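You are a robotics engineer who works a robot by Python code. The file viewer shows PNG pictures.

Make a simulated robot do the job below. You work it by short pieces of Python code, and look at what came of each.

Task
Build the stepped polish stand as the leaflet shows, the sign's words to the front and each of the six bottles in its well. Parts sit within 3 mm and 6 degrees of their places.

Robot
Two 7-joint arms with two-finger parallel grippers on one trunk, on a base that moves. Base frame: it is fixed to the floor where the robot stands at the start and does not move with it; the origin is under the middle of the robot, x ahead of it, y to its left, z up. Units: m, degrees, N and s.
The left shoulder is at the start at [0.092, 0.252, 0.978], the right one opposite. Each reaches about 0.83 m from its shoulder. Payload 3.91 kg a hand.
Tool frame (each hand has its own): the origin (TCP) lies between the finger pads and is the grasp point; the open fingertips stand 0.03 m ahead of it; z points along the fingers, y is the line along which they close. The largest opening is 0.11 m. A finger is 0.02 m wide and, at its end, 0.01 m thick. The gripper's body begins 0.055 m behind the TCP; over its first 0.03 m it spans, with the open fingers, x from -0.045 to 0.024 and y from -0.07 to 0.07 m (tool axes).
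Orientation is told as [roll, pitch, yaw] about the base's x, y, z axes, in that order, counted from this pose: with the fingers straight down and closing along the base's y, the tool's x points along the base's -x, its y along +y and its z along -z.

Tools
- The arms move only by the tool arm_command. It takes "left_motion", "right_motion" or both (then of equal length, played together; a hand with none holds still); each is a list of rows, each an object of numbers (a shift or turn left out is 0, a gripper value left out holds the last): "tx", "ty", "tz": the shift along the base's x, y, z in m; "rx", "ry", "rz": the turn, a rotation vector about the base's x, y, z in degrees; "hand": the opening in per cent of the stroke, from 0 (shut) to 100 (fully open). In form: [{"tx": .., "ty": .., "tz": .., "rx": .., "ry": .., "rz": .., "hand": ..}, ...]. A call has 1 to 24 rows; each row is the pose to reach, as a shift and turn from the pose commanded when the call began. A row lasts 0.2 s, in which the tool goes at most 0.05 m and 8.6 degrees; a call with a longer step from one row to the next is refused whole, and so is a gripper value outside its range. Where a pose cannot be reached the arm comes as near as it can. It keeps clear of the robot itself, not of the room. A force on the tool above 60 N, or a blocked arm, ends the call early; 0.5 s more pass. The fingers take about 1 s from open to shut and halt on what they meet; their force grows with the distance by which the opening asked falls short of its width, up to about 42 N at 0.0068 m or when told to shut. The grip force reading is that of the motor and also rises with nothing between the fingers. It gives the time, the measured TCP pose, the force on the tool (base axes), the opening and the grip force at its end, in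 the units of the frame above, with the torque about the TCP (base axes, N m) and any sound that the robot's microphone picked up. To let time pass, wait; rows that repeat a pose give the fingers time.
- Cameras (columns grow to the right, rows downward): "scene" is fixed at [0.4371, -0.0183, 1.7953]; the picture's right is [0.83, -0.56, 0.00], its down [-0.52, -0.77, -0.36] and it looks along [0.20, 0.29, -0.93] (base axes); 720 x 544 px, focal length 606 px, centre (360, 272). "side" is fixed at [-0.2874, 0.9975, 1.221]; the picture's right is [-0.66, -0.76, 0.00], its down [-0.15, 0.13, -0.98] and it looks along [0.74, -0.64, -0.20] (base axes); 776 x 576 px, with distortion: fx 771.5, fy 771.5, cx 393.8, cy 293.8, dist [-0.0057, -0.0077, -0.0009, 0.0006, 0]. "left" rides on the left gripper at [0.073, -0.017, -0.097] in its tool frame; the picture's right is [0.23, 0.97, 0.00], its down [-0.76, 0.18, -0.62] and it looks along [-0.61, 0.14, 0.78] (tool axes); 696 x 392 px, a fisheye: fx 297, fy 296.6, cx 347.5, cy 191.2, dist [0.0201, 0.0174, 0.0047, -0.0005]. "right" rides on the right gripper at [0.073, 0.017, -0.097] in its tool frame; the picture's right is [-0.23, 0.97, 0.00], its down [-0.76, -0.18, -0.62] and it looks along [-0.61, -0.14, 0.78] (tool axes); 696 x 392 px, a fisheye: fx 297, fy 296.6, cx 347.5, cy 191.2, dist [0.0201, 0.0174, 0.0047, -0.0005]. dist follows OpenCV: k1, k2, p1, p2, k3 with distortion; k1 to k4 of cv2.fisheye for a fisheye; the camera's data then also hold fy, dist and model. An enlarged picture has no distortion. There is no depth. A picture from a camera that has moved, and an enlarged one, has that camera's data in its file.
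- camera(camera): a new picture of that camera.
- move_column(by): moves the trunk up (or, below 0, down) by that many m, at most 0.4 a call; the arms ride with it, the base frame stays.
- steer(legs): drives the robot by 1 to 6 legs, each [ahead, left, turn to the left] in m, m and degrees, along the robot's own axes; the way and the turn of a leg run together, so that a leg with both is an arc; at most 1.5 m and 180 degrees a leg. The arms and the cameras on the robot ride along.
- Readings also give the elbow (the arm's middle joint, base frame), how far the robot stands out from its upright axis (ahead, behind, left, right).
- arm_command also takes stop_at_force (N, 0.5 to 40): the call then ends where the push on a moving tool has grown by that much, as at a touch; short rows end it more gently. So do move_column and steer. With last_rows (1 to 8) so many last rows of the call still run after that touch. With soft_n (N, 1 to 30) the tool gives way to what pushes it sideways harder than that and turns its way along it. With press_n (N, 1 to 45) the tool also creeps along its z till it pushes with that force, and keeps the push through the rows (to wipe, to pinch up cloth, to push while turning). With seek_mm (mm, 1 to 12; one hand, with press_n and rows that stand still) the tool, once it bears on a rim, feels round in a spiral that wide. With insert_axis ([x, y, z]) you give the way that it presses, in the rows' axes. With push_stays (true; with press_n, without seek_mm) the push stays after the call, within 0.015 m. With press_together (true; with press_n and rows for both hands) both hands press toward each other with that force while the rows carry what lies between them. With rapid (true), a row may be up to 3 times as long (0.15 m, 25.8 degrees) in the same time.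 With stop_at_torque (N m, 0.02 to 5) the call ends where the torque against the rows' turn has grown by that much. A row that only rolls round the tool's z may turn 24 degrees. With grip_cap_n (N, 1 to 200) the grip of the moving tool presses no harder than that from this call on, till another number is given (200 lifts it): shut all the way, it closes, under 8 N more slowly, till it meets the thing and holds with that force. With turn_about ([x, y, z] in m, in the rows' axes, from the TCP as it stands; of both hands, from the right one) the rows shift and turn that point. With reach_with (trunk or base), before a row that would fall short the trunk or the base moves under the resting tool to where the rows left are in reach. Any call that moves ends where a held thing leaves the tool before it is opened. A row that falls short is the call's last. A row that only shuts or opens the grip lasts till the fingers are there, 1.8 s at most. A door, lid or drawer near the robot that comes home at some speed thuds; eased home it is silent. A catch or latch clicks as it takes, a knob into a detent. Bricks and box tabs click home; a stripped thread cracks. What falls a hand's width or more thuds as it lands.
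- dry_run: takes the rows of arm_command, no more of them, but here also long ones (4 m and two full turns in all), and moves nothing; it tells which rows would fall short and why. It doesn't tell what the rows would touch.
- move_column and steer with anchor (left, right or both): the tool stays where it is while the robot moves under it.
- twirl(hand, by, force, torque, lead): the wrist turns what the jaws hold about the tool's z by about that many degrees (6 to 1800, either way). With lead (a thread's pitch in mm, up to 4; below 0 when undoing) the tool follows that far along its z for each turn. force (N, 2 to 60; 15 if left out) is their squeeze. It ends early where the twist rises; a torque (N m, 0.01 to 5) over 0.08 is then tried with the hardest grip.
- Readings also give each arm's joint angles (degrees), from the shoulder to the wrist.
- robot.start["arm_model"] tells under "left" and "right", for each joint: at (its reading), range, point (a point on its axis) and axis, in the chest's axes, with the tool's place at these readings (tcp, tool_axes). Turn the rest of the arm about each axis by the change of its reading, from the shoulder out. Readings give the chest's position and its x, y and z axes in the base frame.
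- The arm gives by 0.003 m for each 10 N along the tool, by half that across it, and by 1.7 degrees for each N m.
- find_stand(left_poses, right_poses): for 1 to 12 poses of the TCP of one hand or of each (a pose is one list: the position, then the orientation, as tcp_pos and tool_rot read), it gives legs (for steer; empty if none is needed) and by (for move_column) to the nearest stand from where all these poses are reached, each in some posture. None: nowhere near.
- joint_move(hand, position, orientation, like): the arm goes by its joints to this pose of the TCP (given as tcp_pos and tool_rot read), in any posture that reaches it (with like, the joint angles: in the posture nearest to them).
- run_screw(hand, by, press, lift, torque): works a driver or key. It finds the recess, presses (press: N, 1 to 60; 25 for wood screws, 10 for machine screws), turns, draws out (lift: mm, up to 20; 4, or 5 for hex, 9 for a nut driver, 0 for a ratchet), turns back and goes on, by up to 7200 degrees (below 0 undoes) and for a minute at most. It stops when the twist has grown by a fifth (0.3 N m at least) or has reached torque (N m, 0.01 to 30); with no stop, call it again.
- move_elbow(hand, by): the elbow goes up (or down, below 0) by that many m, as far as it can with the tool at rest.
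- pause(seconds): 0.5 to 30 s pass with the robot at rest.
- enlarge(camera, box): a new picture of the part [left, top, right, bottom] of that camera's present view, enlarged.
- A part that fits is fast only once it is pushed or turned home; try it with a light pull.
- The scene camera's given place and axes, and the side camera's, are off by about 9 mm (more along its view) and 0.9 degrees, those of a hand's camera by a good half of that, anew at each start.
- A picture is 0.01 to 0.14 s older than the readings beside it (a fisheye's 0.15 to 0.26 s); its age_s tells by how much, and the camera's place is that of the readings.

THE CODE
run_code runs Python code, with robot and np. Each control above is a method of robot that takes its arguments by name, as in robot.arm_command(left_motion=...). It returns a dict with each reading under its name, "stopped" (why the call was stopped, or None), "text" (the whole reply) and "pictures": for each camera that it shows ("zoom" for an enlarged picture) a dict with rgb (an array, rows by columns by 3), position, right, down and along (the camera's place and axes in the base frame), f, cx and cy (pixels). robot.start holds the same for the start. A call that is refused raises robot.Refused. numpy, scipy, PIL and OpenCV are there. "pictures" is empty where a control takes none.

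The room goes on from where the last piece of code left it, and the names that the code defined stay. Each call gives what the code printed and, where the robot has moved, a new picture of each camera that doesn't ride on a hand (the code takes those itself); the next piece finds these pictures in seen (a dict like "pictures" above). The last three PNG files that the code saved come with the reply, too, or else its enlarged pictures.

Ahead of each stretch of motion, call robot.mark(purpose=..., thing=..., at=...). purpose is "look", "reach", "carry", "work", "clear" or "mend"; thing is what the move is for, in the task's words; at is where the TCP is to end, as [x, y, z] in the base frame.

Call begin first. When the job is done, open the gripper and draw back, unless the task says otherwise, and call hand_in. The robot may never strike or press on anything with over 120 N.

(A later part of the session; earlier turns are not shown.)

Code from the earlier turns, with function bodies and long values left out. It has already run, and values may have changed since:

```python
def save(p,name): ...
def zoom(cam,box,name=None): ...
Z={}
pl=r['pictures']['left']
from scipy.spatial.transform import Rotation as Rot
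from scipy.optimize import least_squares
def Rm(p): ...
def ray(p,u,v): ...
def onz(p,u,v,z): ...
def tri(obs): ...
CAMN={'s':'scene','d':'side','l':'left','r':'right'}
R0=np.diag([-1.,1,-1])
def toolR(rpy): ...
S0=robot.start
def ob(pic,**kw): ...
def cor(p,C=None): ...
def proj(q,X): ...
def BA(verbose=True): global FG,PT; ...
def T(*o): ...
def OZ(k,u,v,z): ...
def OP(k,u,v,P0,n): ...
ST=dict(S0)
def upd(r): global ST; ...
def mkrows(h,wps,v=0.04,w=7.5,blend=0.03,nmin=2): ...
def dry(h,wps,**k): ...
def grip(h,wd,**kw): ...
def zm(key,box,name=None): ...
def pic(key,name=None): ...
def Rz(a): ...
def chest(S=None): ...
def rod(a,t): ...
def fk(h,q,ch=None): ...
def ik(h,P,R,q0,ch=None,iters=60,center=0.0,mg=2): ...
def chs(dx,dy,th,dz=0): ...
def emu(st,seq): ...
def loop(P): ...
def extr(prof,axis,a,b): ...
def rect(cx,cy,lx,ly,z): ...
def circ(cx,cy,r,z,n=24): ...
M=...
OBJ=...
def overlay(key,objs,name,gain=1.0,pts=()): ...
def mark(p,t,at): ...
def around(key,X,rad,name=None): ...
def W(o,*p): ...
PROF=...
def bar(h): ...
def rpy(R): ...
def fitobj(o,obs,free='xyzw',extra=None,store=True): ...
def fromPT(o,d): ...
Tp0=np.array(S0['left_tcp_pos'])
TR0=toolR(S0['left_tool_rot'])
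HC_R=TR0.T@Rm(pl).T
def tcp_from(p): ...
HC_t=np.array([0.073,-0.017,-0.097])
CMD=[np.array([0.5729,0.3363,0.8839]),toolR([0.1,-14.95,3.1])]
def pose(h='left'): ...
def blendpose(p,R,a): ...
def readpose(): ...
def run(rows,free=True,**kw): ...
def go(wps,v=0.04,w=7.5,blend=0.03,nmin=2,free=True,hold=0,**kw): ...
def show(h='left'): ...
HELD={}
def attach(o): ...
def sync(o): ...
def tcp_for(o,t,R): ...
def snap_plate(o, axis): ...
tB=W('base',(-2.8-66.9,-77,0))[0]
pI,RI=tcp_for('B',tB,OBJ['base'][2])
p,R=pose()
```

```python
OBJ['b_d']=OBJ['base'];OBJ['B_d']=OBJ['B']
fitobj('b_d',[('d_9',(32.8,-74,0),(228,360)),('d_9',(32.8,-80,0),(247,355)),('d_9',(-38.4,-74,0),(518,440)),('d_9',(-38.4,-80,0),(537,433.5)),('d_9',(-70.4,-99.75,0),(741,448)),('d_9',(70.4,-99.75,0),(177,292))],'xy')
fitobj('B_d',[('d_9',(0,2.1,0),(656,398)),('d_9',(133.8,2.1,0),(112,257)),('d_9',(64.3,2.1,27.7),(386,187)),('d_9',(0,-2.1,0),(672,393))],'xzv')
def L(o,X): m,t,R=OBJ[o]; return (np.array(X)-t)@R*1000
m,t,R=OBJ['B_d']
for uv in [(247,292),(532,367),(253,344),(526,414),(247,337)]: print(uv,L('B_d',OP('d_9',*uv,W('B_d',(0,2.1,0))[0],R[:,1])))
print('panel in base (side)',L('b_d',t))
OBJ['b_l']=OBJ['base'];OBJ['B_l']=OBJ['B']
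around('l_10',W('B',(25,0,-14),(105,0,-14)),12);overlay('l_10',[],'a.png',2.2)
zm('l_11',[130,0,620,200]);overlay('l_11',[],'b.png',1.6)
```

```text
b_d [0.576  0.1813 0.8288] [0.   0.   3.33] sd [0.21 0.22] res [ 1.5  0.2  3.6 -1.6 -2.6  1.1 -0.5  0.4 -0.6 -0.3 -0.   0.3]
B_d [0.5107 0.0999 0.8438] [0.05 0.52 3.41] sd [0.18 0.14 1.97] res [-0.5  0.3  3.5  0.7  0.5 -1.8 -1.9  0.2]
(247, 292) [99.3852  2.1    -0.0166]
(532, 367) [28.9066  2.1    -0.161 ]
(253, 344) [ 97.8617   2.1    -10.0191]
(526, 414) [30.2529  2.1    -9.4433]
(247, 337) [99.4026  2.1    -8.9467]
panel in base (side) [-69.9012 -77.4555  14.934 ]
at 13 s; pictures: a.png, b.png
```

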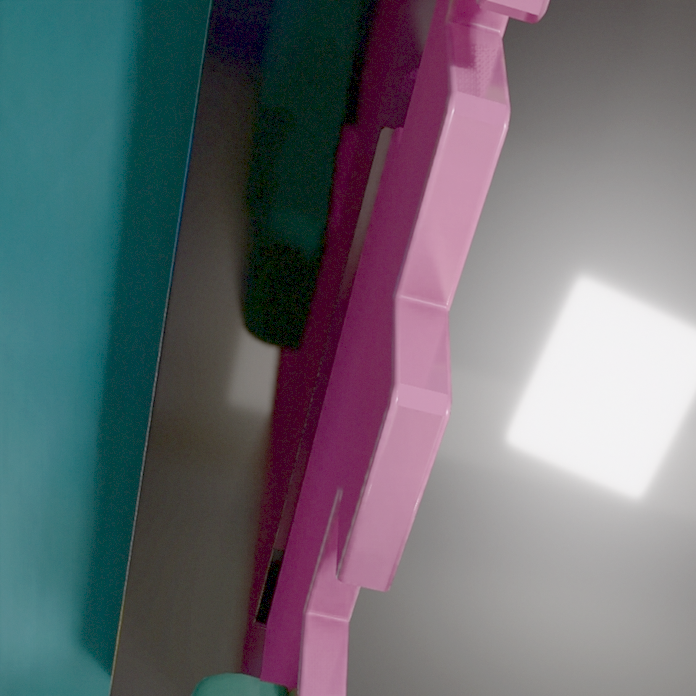

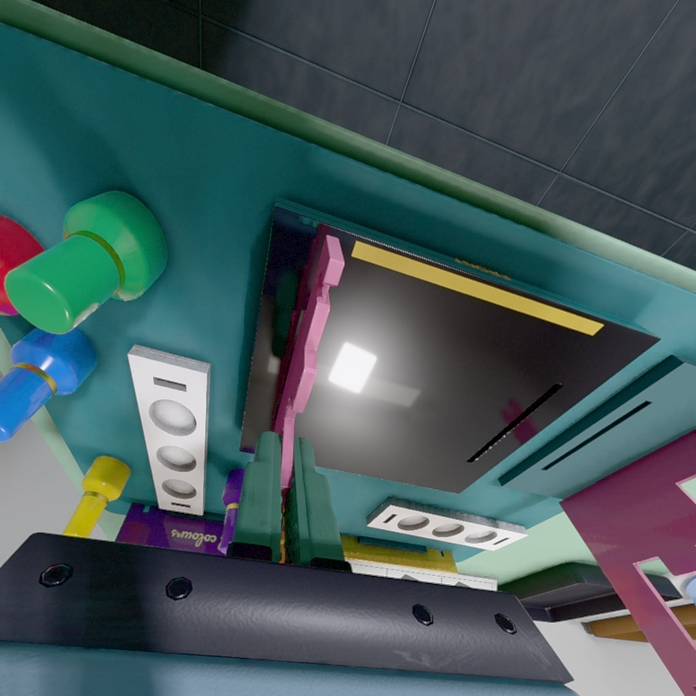

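```python
PROF[-4:]=[(99.4,0),(99.4,-9.7),(28.9,-9.7),(28.9,0)];HT=2.25
M['panel']=extr(PROF,'y',-HT,HT)
M['base']=rect(0,0,140.8,199.5,0)+rect(-2.8,77,71.3,5.4,0)+rect(-2.8,-77,71.3,5.4,0)+rect(-66.2,0,5,130,0.4)
def joint(obs,free,hand=None,verbose=True):
    """obs: (pic,obj,point or (pA,pB),uv[,sigma]); free: {obj:(6 sigmas, mm/deg in object's axes)}; hand: held obj whose prior rides with the hand.
    Hand pictures all stem from the present pose; fixed cameras get a small free turn."""
    names=list(free); p0,Rt0=pose()
    def state(x):
        p=p0+x[:3]/1000; Rt=Rot.from_rotvec(x[3:6],degrees=True).as_matrix()@Rt0; O=dict(OBJ)
        for i,n in enumerate(names):
            d=x[10+6*i:16+6*i]; m,t,R=OBJ[n]
            if n==hand: t,R=p+Rt@HELD[n][0],Rt@HELD[n][1]
            c=np.array(PIV.get(m,(0,0,0)))/1000; R2=R@Rot.from_rotvec(d[3:],degrees=True).as_matrix()
            O[n]=(m,t+R@(c+d[:3]/1000)-R2@c,R2)
        Q={}
        for k in set(o[0] for o in obs):
            z=dict(Z[k])
            if k[0]=='l': z['position']=p+Rt@HC_t; z['right'],z['down'],z['along']=(Rt@HC_R).T; Q[k]=cor(z)
            else:
                q=cor(z); j=6 if k[0]=='d' else 8; q['cx']+=x[j]*q['f']/1000; q['cy']+=x[j+1]*q['f']/1000; Q[k]=q
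        return p,Rt,O,Q
    def res(x,lab=None):
        p,Rt,O,Q=state(x); out=[]
        for o in obs:
            k,n,pt,uv=o[:4]; s=o[4] if len(o)>4 else 1.0; pr=proj(Q[k],W(O[n],*np.atleast_2d(pt)))
            if len(pr)==1: e=pr[0]-uv
            else: d=pr[1]-pr[0];d/=np.linalg.norm(d);w=np.array(uv)-pr[0]; e=np.array([d[0]*w[1]-d[1]*w[0]])
            out+=list(e/s)
            if lab is not None and np.abs(e).max()>2*s: lab.append((k,n,pt,np.round(e,1)))
        out+=list(x[:3]/0.8)+list(x[3:6]/0.2)+list(x[6:10]/0.7)
        for i,n in enumerate(names): out+=list(x[10+6*i:16+6*i]/np.array(free[n]))
        return np.array(out)
    s=least_squares(res,np.zeros(10+6*len(names)),loss='soft_l1',f_scale=2); p,Rt,O,Q=state(s.x); sd=np.sqrt(np.diag(np.linalg.inv(s.jac.T@s.jac)))
    if verbose:
        print('hand',np.round(s.x[:6],2),'fixed cams',np.round(s.x[6:10],2),'cost',round(s.cost,1))
        for i,n in enumerate(names): print(' ',n,np.round(s.x[10+6*i:16+6*i],2),'sd',np.round(sd[10+6*i:16+6*i],2))
        lab=[];res(s.x,lab)
        for l in lab: print('   res',l)
    return dict(p=p,R=Rt,O=O,Q=Q)
PIV={'panel':(64.15,0,0)}
def rel(O,a,b,pt=(0,0,0)):
    X=W(O[a],pt)[0]; return np.round((X-O[b][1])@O[b][2]*1000,2),np.round(rpy(O[b][2].T@O[a][2]),2)
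obs=[('d_9','base',(32.85,-74.3,0),(228,360),2),('d_9','base',(32.85,-79.7,0),(247,355),2),('d_9','base',(-38.45,-74.3,0),(518,440),1.5),('d_9','base',(-38.45,-79.7,0),(537,433.5),1.5),('d_9','base',(-70.4,-99.75,0),(741,448)),('d_9','base',(70.4,-99.75,0),(177,292),2),
('d_9','B',(0,HT,0),(656,398)),('d_9','B',(133.8,HT,0),(112,257),2),('d_9','B',(64.3,HT,27.7),(386,187),2),('d_9','B',(0,-HT,0),(672,393)),('d_9','B',(99.4,HT,0),(247,292)),('d_9','B',(28.9,HT,0),(532,367)),
('l_9','base',(70.4,-99.75,0),(186,631)),('l_9','base',((70.4,-99.75,0),(0,-99.75,0)),(277,0)),('l_9','base',(32.85,-79.7,0),(311,515)),('l_9','base',(-38.45,-79.7,0),(411,116),2),
('l_11','base',(-70.4,99.75,0),(658,340)),('l_11','base',(-70.4,-99.75,0),(274,206),2),('l_11','base',(70.4,99.75,0),(459,493)),('l_11','base',(70.4,-99.75,0),(240,451)),('l_11','base',(-68.7,65,0.4),(604,324)),('l_11','base',(-68.7,-65,0.4),(356,241)),
('l_9','B',((28.9,-HT,-9.7),(99.4,-HT,-9.7)),(421,135),1.5),('l_9','B',((28.9,-HT,-9.7),(99.4,-HT,-9.7)),(321,515)),('l_9','B',(28.5,-HT,27.7),(426,253),1.5),('l_9','B',(28.5,HT,27.7),(467,262),1.5),('l_9','B',(64.3,-HT,27.7),(352,508),1.5),('l_9','B',(64.3,HT,27.7),(386,513),1.5),('l_11','B',(0,-HT,0),(318,224),1.5)]
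J=joint(obs,{'B':(1,0.3,1,0.15,0.5,0.15)},'B'); print(rel(J['O'],'B','base',(64.15,0,-9.7)))
```

```text
hand [-0.52  0.59  0.85  0.24 -0.    0.21] fixed cams [-0.01  0.16 -0.   -0.  ] cost 37.0
  B [-0.32 -0.27 -0.26 -0.03  0.49  0.04] sd [0.19 0.09 0.27 0.13 0.15 0.1 ]
   res ('l_9', 'base', (32.85, -79.7, 0), array([-0.9,  2.4]))
   res ('l_11', 'base', (-70.4, 99.75, 0), array([ 2.7, -1.3]))
   res ('l_11', 'B', (0, -2.25, 0), array([9.4, 9.9]))
(array([ -6.61, -76.23,   5.1 ]), array([0.23, 0.48, 0.34]))
at 13 s; pictures: none, as the robot has not moved
```

```python
def adopt(J,o):
    """take the fitted hand pose as the present one, and the fitted grip"""
    CMD[0],CMD[1]=J['p'].copy(),J['R'].copy(); OBJ[o]=J['O'][o]; attach(o)
adopt(J,'B')
tB=W('base',(-2.8-64.15,-77,0))[0]; pI,RI=tcp_for('B',tB,OBJ['base'][2]); print(pI)
mark('carry','first side panel',pI)
go([(pI+[0,0,0.0112],RI)],v=0.004,hold=1,free=False)
sync('B')
def again(key,old,name=None):
    return zm(key,BOX[old],name)
BOX={}
def zm(key,box,name=None):
    cam=CAMN[key[0]]; box=[int(round(b)) for b in box]; p=zoom(cam,box,name); p['cam']=cam; p['st']=ST; Z[key]=p; BOX[key]=box
    if key[0]=='l':
        p['raw']=tcp_from(p); a,Rt=pose(); p['position']=a+Rt@HC_t; p['right'],p['down'],p['along']=(Rt@HC_R).T
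    return p
around('l_12',W('B',(0,0,0),(105,0,-14),(0,0,28),(130,-25,-14),(130,25,-14)),15);overlay('l_12',[],'a.png',2.0);overlay('l_12',['B','base'],'b.png',2.0)
around('d_12',W('B',(0,0,-14),(134,0,30),(66,30,-14)),12);overlay('d_12',[],'c.png',1.6)
```

```text
in hand [ 0.0869 -0.0003  0.0437] [ 0.02 15.44 -0.04]
[0.586  0.1045 0.8941]
t 13.7 stop: None | pos [0.5866, 0.1042, 0.9052] rot [-0.3, -15.3, 3.5] F [0.8, 0.8, -1.7] T [-0.01, 0.02, 0.0] w 0.0041 gf 42.3 q [27.2, 117.4, 19.4, 129.6, 101.1, -75.2, 77.7] elb [0.4092, 0.3798, 1.1305]
   read-cmd mm [0.2 0.2 0.2] deg [-0.3   0.13 -0.03]
at 14 s; pictures: scene, side, a.png, b.png, c.png
```

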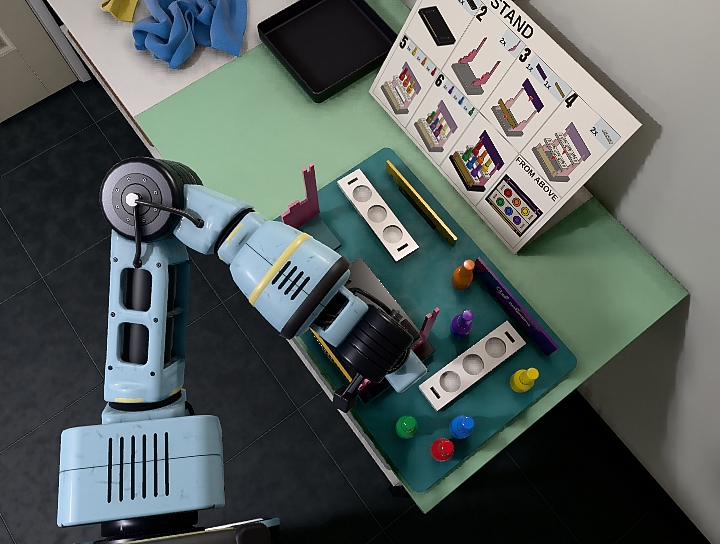

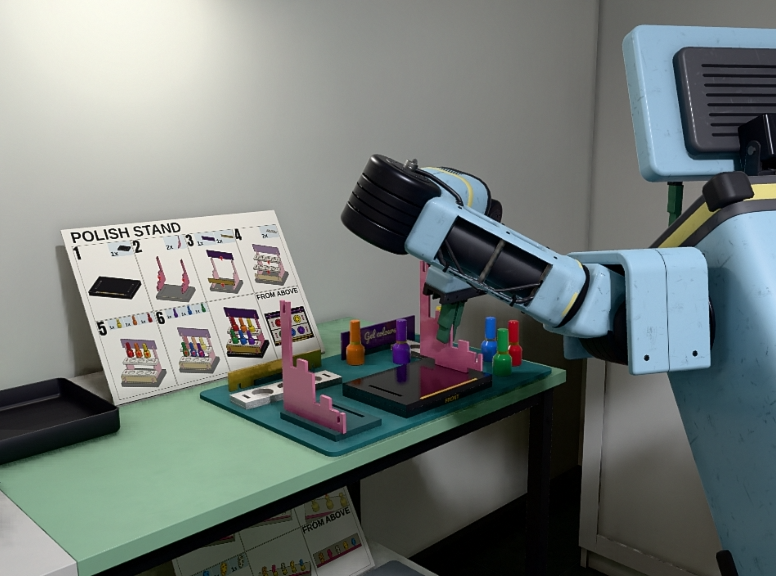

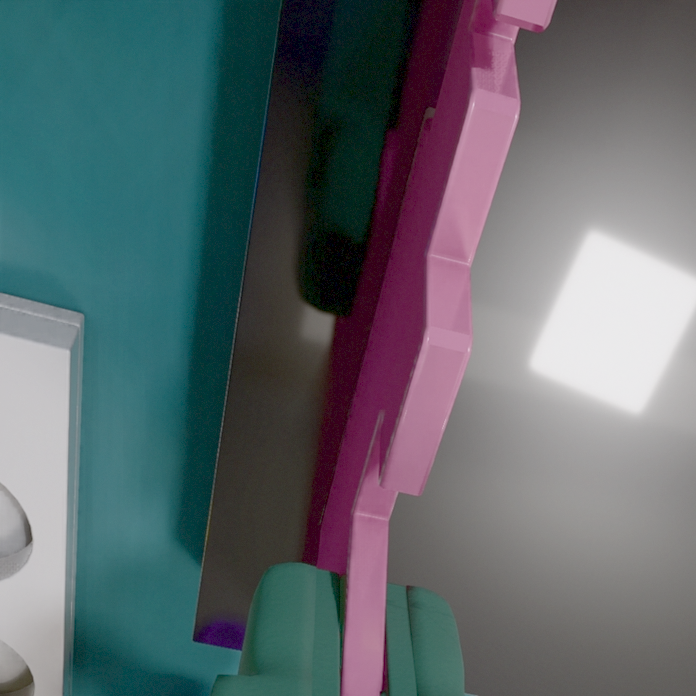

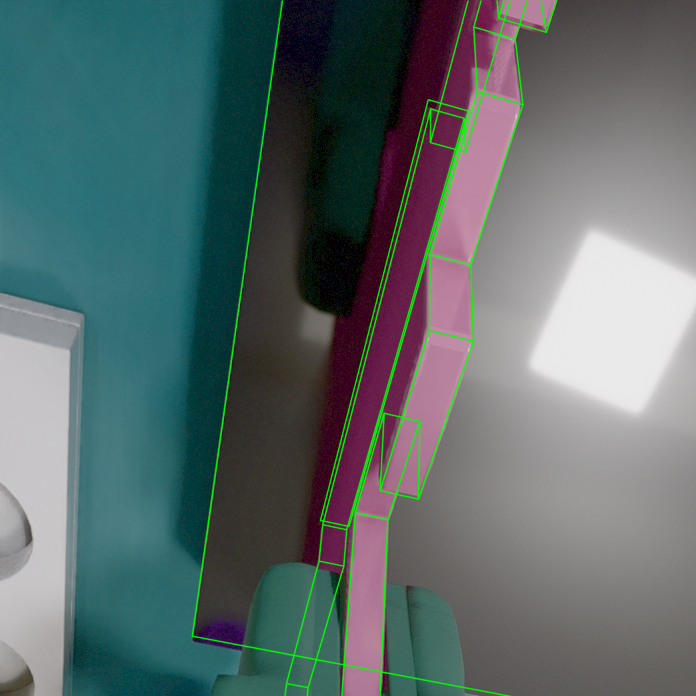

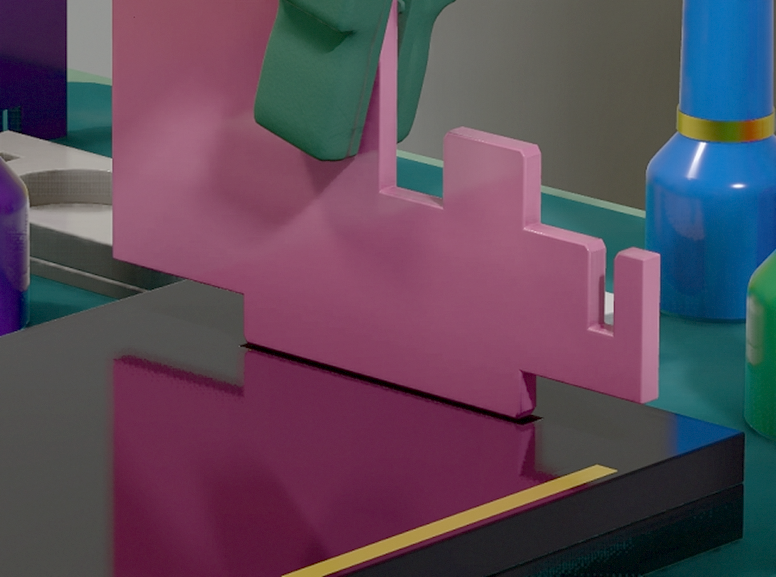

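```python
mark('carry','first side panel',pI)
go([(pI+[0,0,-0.003],RI)],v=0.003,hold=2,free=False,stop_at_force=8)
again('d_13','d_12');overlay('d_13',[],'a.png',1.6)
again('l_13','l_12');overlay('l_13',[],'b.png',2.0)
```

```text
t 15.6 stop: stopped in row 7 (left hand): the force on the tool changed by as much as was asked; the commanded pose now lies on the row's line, as far along as the tool got | pos [0.5865, 0.1049, 0.8949] rot [-0.2, -15.1, 3.2] F [-0.5, 1.1, -0.3] T [0.01, -0.01, 0.03] w 0.0041 gf 42.7 q [26.1, 117.2, 18.8, 130.2, 99.6, -74.0, 78.5] elb [0.4126, 0.3833, 1.1286]
    {'stopped in row 7 (left hand)': "the force on the tool changed by as much as was asked; the commanded pose now lies on the row's line, as far along as the tool got"}
   read-cmd mm [0.4 0.5 3.8] deg [-0.26  0.3  -0.1 ]
t: 15.6
left_tcp_pos: [0.5865, 0.1049, 0.8949]
left_tool_rot: [-0.2, -15.1, 3.2]
left_force: [-0.5, 1.1, -0.3]
left_torque: [0.01, -0.01, 0.03]
left_gripper_width: 0.0041
left_finger_force: 42.7
left_joint angles: [26.1, 117.2, 18.8, 130.2, 99.6, -74.0, 78.5]
left_elbow: [0.4126, 0.3833, 1.1286]
right_tcp_pos: [0.3345, -0.2472, 1.0832]
right_tool_rot: [0.1, 0.0, -26.9]
right_force: [-0.1, -0.2, 0.
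at 16 s; pictures: scene, side, a.png, b.png
```

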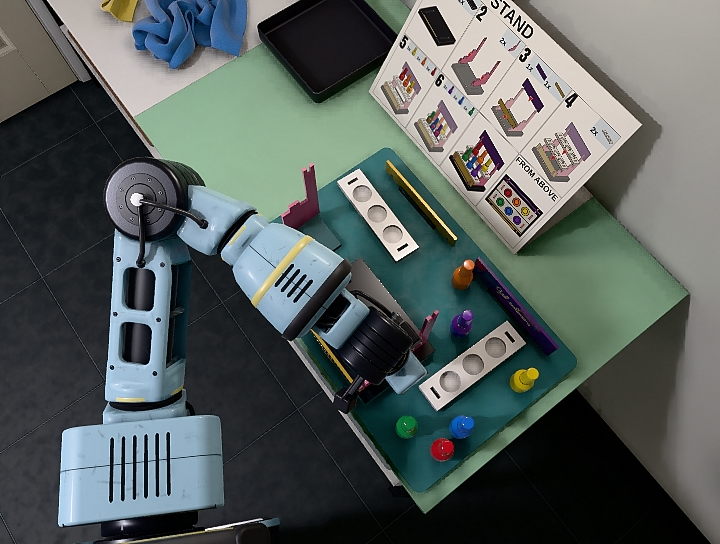

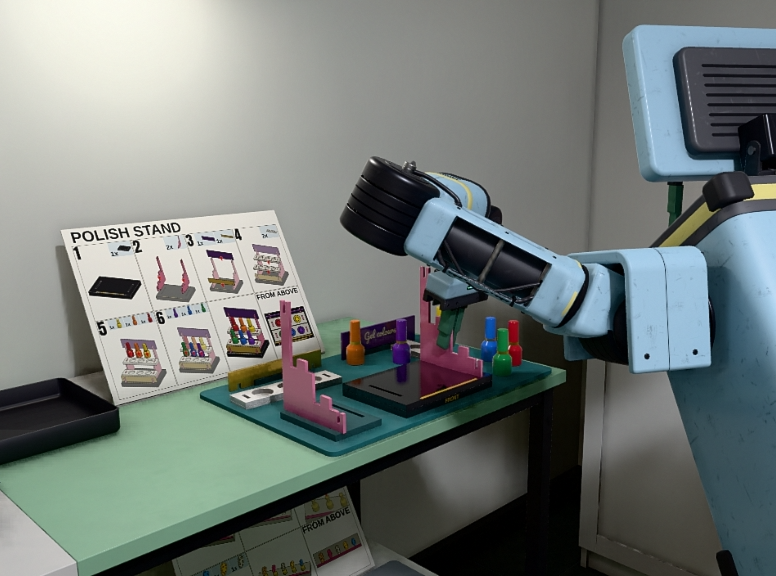

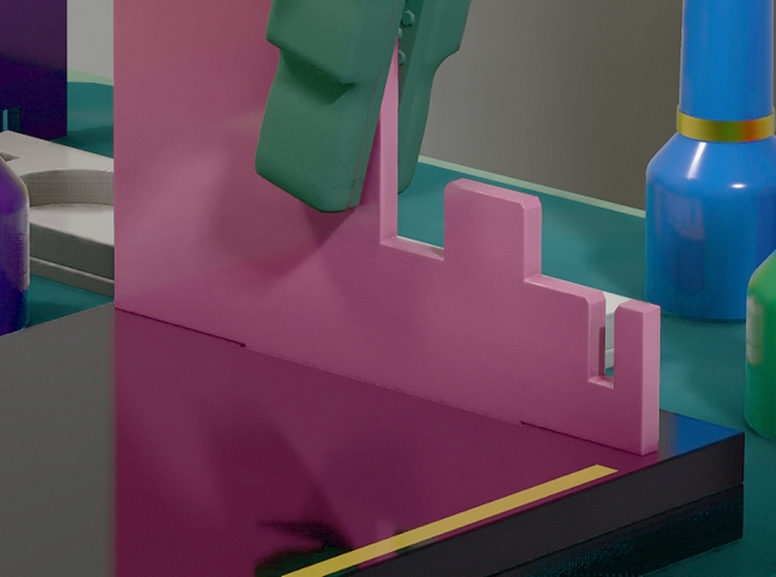

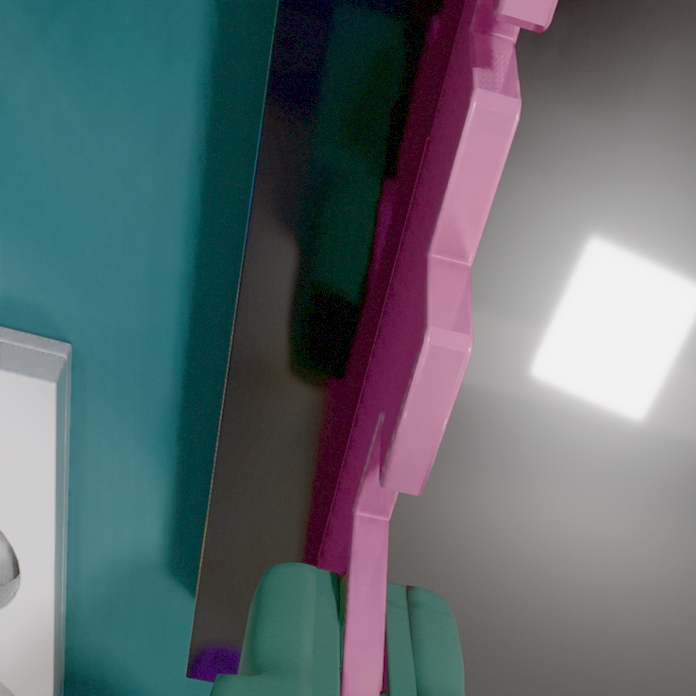

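```python
p,R=pose()
mark('work','first side panel',p)
run([{'tz':-0.002},{'tz':-0.004},{'tz':-0.0055},{'tz':-0.0055},{'tz':-0.0055}],free=False)
again('d_14','d_12');overlay('d_14',[],'a.png',1.6)
run([{'tz':0.003},{'tz':0.0055},{'tz':0.0068},{'tz':0.0068},{'tz':0.0068}],free=False)
again('d_15','d_12');overlay('d_15',[],'b.png',1.6)
```

```text
t 16.6 stop: None | pos [0.5864, 0.1048, 0.8949] rot [-0.1, -15.2, 3.3] F [1.8, 0.8, 12.1] T [0.04, 0.39, -0.04] w 0.0041 gf 41.8 q [25.9, 117.4, 18.9, 130.2, 99.6, -74.0, 78.5] elb [0.4153, 0.3818, 1.1327]
    {'left_mean force': [1.67, 0.26, 11.91]}
   read-cmd mm [0.3 0.4 5.5] deg [-0.14  0.23 -0.04]
t 17.7 stop: None | pos [0.5858, 0.106, 0.8945] rot [-0.4, -15.3, 3.4] F [-1.1, -2.1, 0.4] T [-0.17, 0.15, 0.02] w 0.0041 gf 41.6 q [26.5, 116.9, 18.6, 130.3, 99.5, -74.2, 78.4] elb [0.4156, 0.3826, 1.1289]
    {'left_mean force': [-1.05, -2.17, -0.5]}
   read-cmd mm [ 0.1  1.  -1.5] deg [-0.4   0.14 -0.08]
at 18 s; pictures: scene, side, a.png, b.png
```

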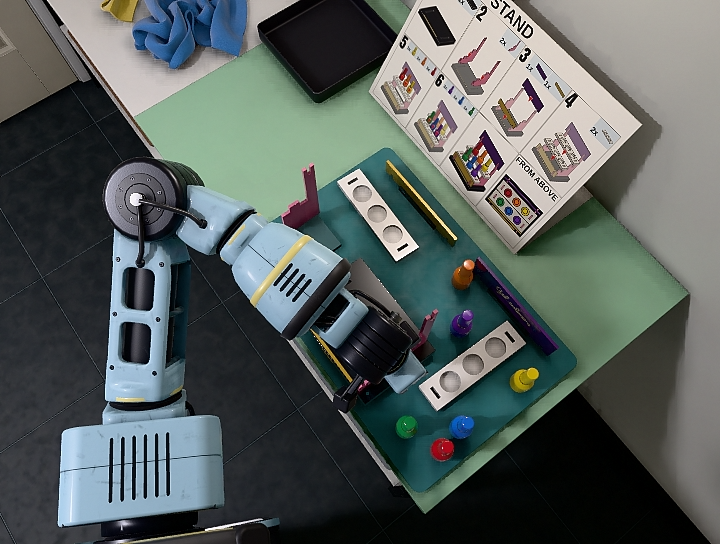

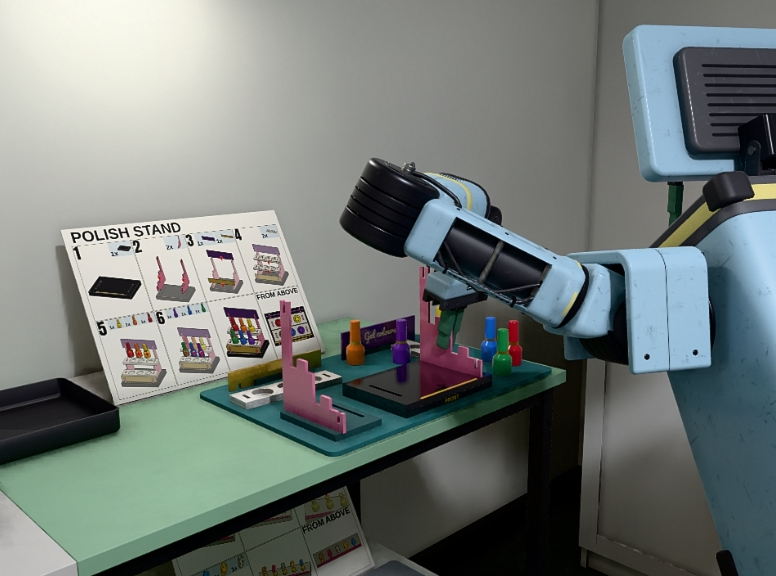

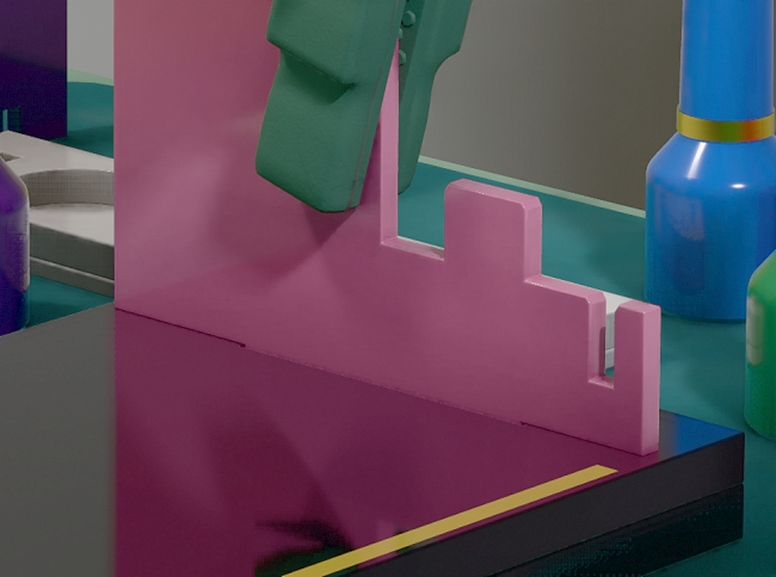

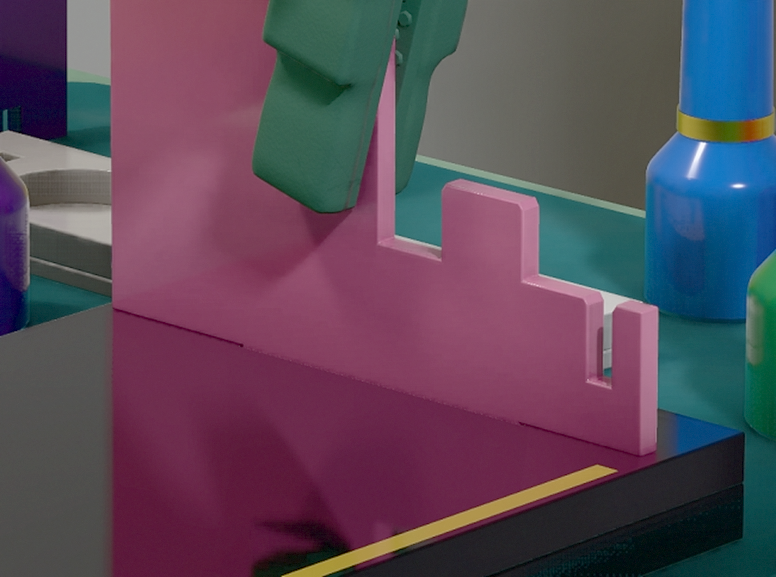

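```python
def grip(wd,**kw):
    r=upd(robot.arm_command(left_motion=[{'hand':wd/0.11*100}],**kw)); show(); return r
p,R=pose(); ax=R[:,2]
mark('clear','first side panel',p-0.07*ax)
grip(0.026)
OBJ['B']=('panel',tB,OBJ['base'][2])
gA=W('A',(72.3,0,65))[0]; oP=[0,-15,3.25]
mark('reach','second side panel',gA)
go([(p-0.085*ax,R,0.03),(gA-0.095*ax,oP,0.03),(gA,oP,0.024)],v=0.035,blend=0.035,hold=1)
zm('l_16',[200,0,480,260]);overlay('l_16',['A'],'a.png',1.4)
around('d_16',W('B',(0,0,-14),(134,0,170),(66,30,-14)),12);overlay('d_16',['B'],'b.png',1.4)
around('s_16',W('B',(0,0,-14),(134,0,170),(66,30,-14)),12);overlay('s_16',['B'],'c.png',1.4)
```

```text
t 18.5 stop: None | pos [0.5871, 0.1069, 0.8953] rot [0.0, -15.6, 3.4] F [0.0, -0.7, -0.4] T [0.04, 0.01, 0.0] w 0.0261 gf 0.1 q [26.4, 117.1, 18.5, 130.4, 99.1, -74.2, 78.6] elb [0.4142, 0.382, 1.1276]
    {'left_mean force': [-0.18, -0.86, 0.37]}
t 22.6 stop: None | pos [0.5714, 0.3943, 0.8846] rot [0.0, -15.1, 3.1] F [0.8, -0.2, 0.3] T [-0.02, 0.03, 0.0] w 0.0233 gf 0.2 q [107.6, 124.6, -65.1, 116.1, 97.4, -79.2, 24.6] elb [0.2266, 0.4755, 1.0432]
   read-cmd mm [ 1.7 -1.4  0.9] deg [ 0.01 -0.1  -0.18]
at 23 s; pictures: scene, side, a.png, b.png, c.png
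```

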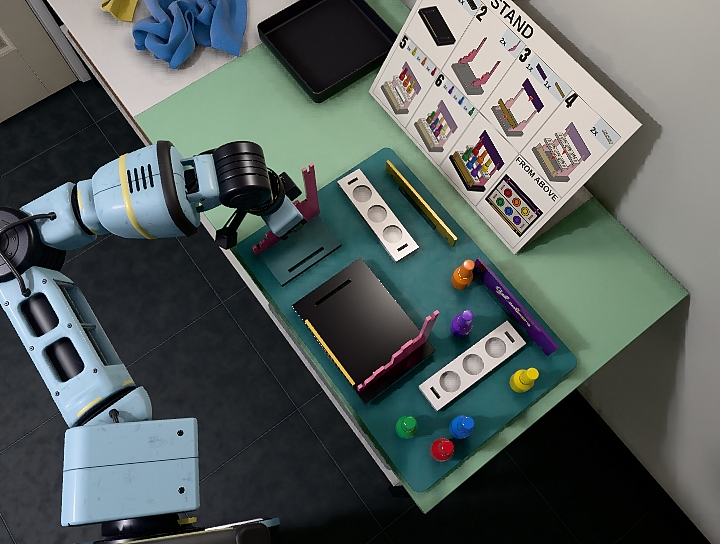

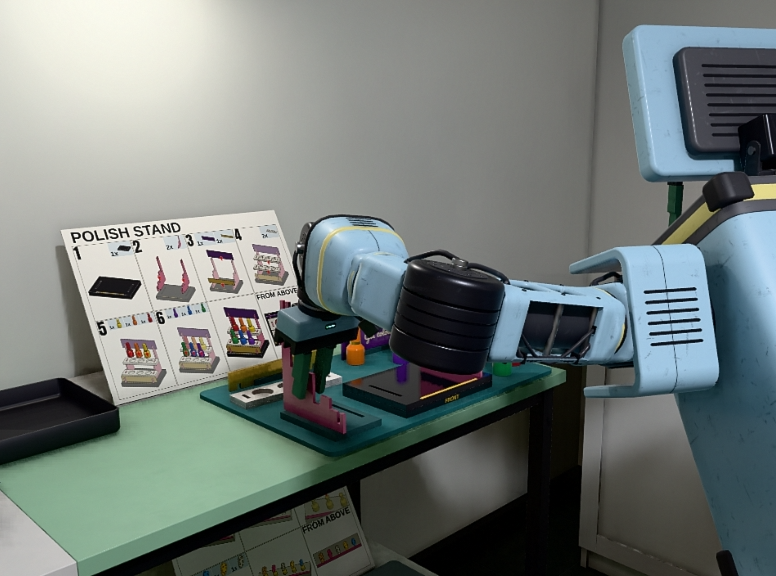

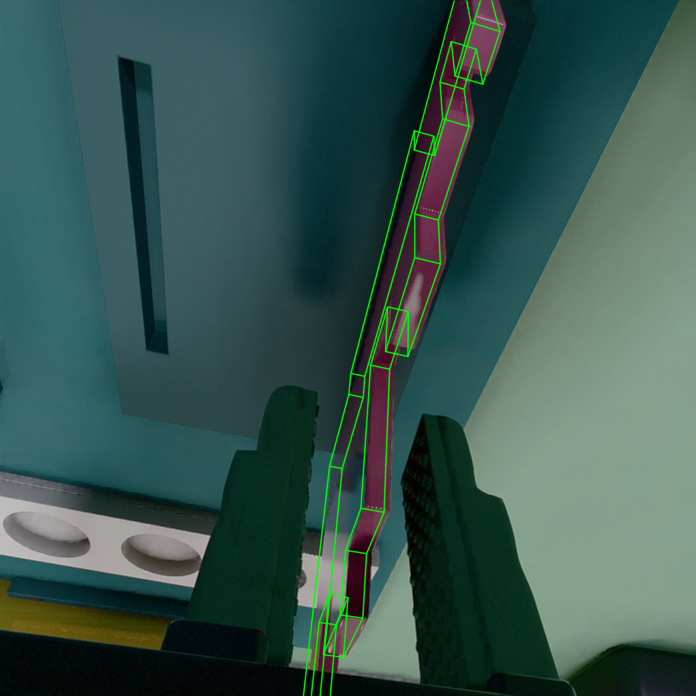

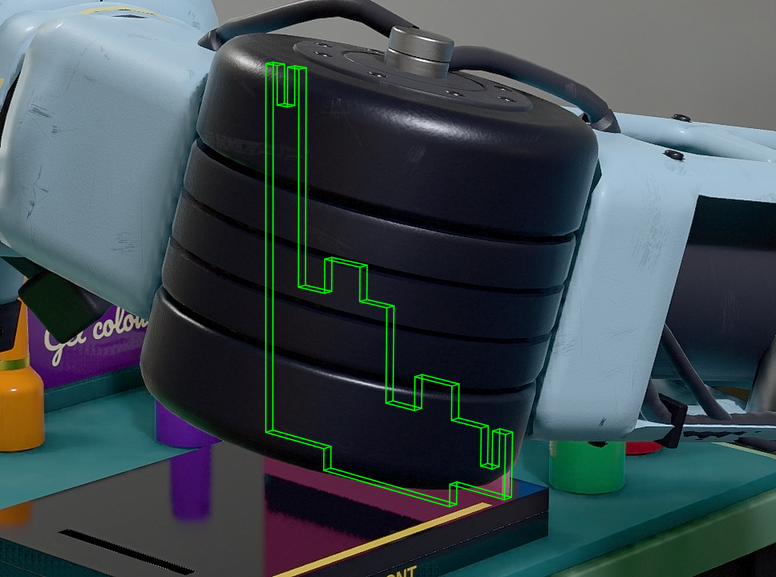

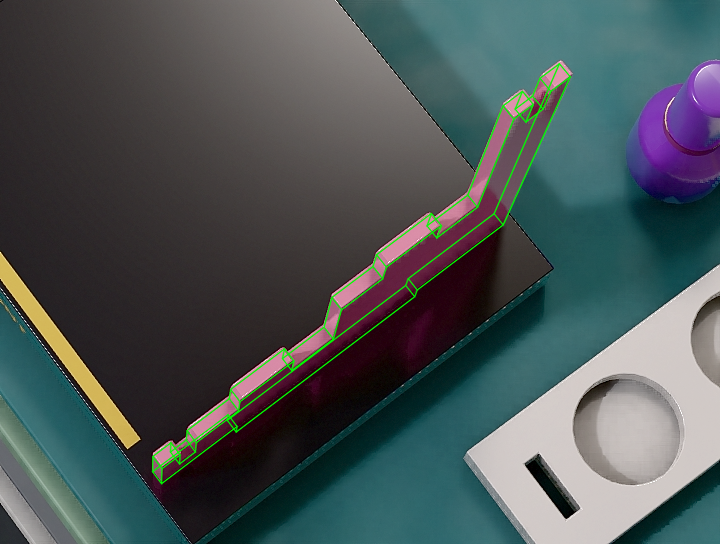

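```python
CMD[0]+=np.array([0.0008,-0.0005,0.0003])
grip(0)
attach('A');snap_plate('A',1)
tA=W('base',(-2.8-64.15,77,0))[0]; pI,RI=tcp_for('A',tA,OBJ['base'][2]); print(pI,rpy(RI@R0))
mark('carry','second side panel',pI)
p,R=pose()
go([(p+[0,0,0.042],R),(pI+[0,0,0.032],RI),(pI+[0,0,0.0125],RI)],v=0.03,blend=0.022,hold=1)
sync('A')
around('l_17',W('A',(0,0,0),(105,0,-14),(0,0,28),(130,-25,-14),(130,25,-14)),15);overlay('l_17',[],'a.png',2.0)
zm('l_18',[130,0,620,200]);overlay('l_18',[],'b.png',1.8)
around('d_17',W('A',(0,0,-14),(134,0,30),(66,30,-14)),12);overlay('d_17',[],'c.png',1.6)
```

```text
t 23.4 stop: None | pos [0.5707, 0.3955, 0.884] rot [0.2, -15.1, 3.0] F [0.4, 1.5, 0.6] T [0.13, 0.03, 0.03] w 0.0043 gf 41.8 q [107.5, 124.6, -65.0, 116.1, 97.2, -79.3, 24.7] elb [0.2255, 0.4742, 1.0443]
    {'left_mean force': [0.01, 1.02, -0.07]}
in hand [0.0879 0.0008 0.0442] [-0.02 15.02 -0.07]
[0.5783 0.2581 0.8943] [  0.     -15.0206   3.3294]
t 25.5 stop: None | pos [0.5755, 0.2592, 0.9059] rot [-0.1, -15.1, 3.0] F [0.0, 0.9, -1.3] T [-0.04, -0.01, 0.01] w 0.0043 gf 42.0 q [100.0, 110.5, -47.3, 128.3, 96.1, -88.2, 51.8] elb [0.3067, 0.4659, 1.0392]
   read-cmd mm [-2.9  0.6 -0.7] deg [-0.04 -0.1  -0.34]
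at 26 s; pictures: scene, side, a.png, b.png, c.png
```

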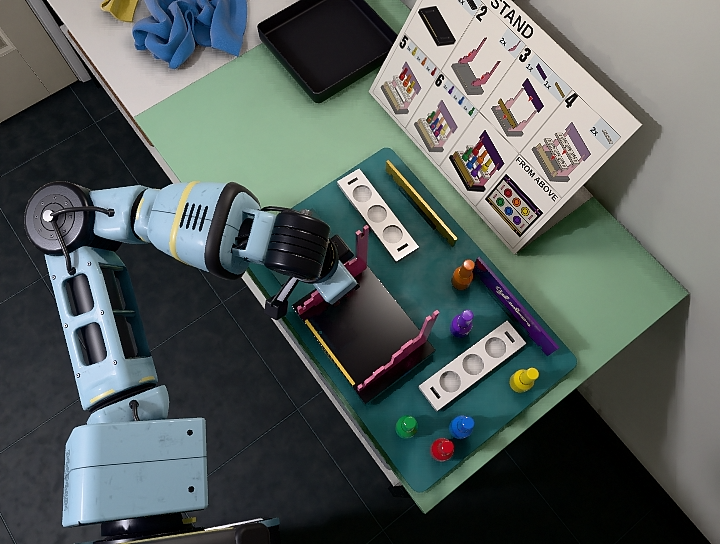

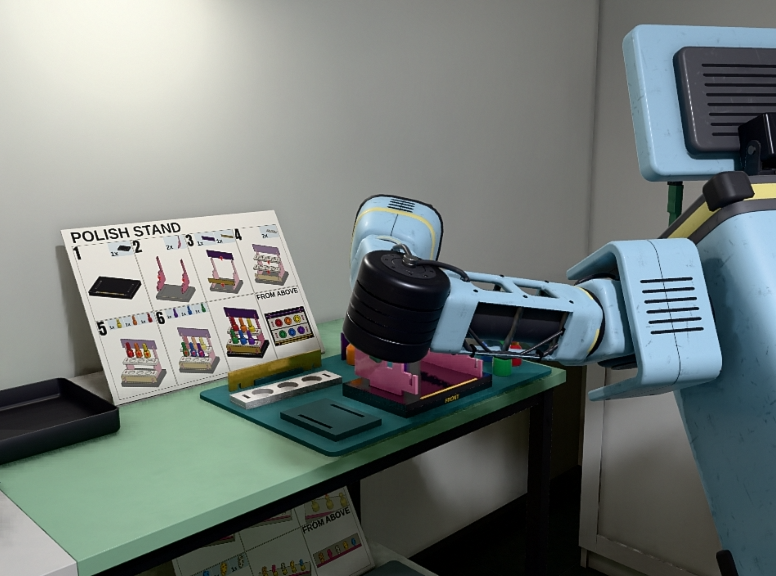

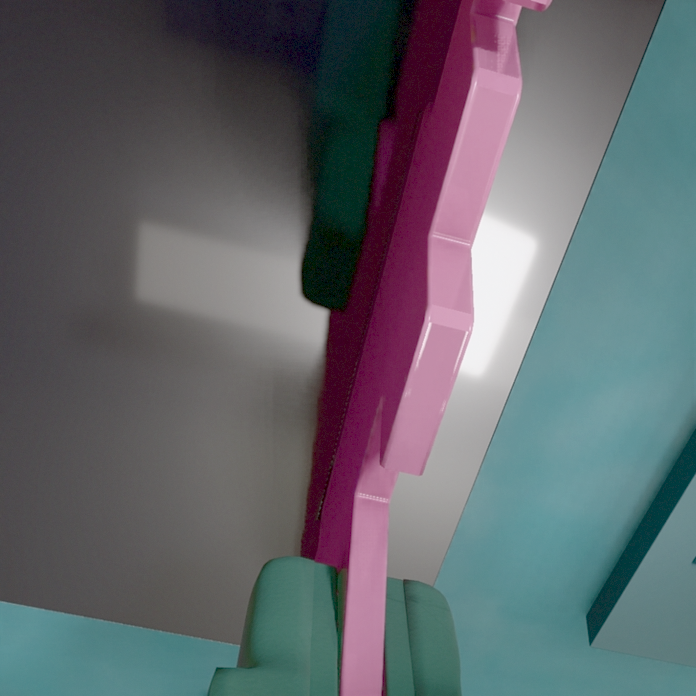

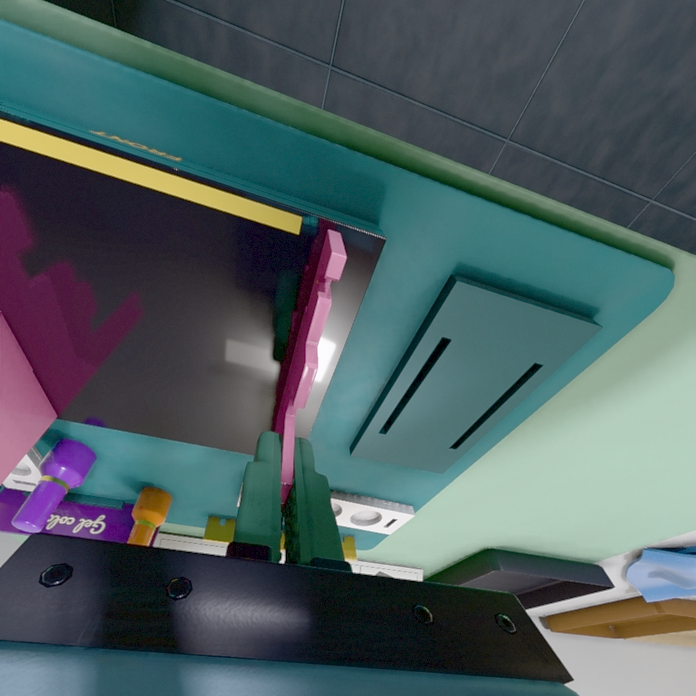

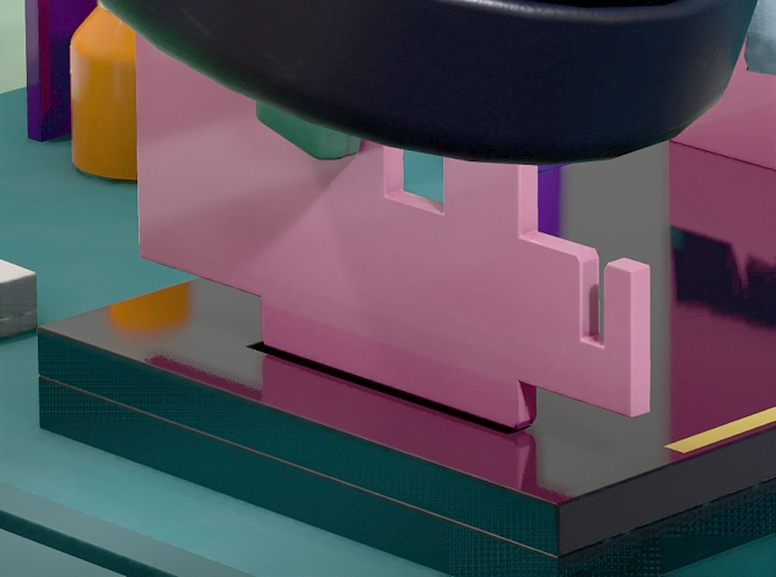

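```python
obs=[('d_17','base',(32.85,79.7,0),(246,346),1.5),('d_17','base',(-38.45,79.7,0),(513,434),1.5),('d_17','base',(-38.45,74.3,0),(536,427),1.5),('d_17','base',(-70.4,99.75,0),(559,504)),('d_17','base',(70.4,99.75,0),(37,327)),
('d_17','A',(0,HT,0),(631,417)),('d_17','A',(133.8,HT,0),(140,256),2),('d_17','A',(64.3,HT,27.7),(385,195),2),('d_17','A',(0,-HT,0),(650,411)),('d_17','A',(99.4,HT,0),(262,297)),('d_17','A',(28.9,HT,0),(518,380)),
('l_17','base',((70.4,99.75,0),(0,99.75,0)),(665,0)),('l_17','base',((70.4,99.75,0),(0,99.75,0)),(436,586)),('l_17','base',((70.4,99.75,0),(70.4,0,0)),(0,601)),('l_17','base',((70.4,99.75,0),(70.4,0,0)),(238,645)),('l_17','base',(32.85,74.3,0),(316,519),1.5),
('l_18','base',(-70.4,99.75,0),(386,238)),('l_18','base',(-68.7,65,0.4),(303,217)),('l_18','base',(-63.7,65,0.4),(299,235)),
('l_17','A',((28.9,-HT,-9.7),(99.4,-HT,-9.7)),(421,128),1.5),('l_17','A',((28.9,-HT,-9.7),(99.4,-HT,-9.7)),(322,515)),('l_17','A',(28.5,-HT,27.7),(429,234),1.5),('l_17','A',(28.5,HT,27.7),(472,243),1.5),('l_17','A',(64.3,-HT,27.7),(355,493),1.5),('l_17','A',(64.3,HT,27.7),(390,499),1.5)]
CMD[0]+=np.array([-0.002,0.0004,-0.0005])
J=joint(obs,{'A':(1,0.3,1,0.15,0.5,0.15)},'A'); print(rel(J['O'],'A','base',(64.15,0,-9.7)))
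adopt(J,'A'); pI,RI=tcp_for('A',tA,OBJ['base'][2])
go([(pI+[0,0,0.0108],RI)],v=0.004,hold=1,free=False)
again('l_19','l_17');overlay('l_19',[],'a.png',2.2)
again('d_19','d_17');overlay('d_19',[],'c.png',1.6)
```

```text
hand [ 0.77 -0.72 -0.31  0.01  0.33 -0.32] fixed cams [-0.01 -0.1   0.    0.  ] cost 27.9
  A [-0.32 -0.13 -0.95  0.04 -0.02  0.01] sd [0.27 0.09 0.35 0.13 0.19 0.1 ]
   res ('d_17', 'base', (-38.45, 74.3, 0), array([-5.1,  0.1]))
   res ('d_17', 'base', (70.4, 99.75, 0), array([ 3.8, -1. ]))
   res ('l_17', 'base', (32.85, 74.3, 0), array([3.1, 1.9]))
(array([-5.36, 76.87,  0.95]), array([ 0.05,  0.3 , -0.37]))
in hand [ 0.0884 -0.0001  0.0451] [-0.04 15.01 -0.01]
t 26.2 stop: None | pos [0.5791, 0.2592, 0.9068] rot [-0.4, -15.5, 3.7] F [0.5, 0.1, -0.6] T [0.02, 0.02, 0.02] w 0.0043 gf 42.0 q [100.0, 110.6, -47.5, 128.1, 95.8, -87.7, 52.1] elb [0.3068, 0.4661, 1.0404]
   read-cmd mm [0.  0.5 0.3] deg [-0.24 -0.51  0.21]
at 26 s; pictures: scene, side, a.png, c.png
```

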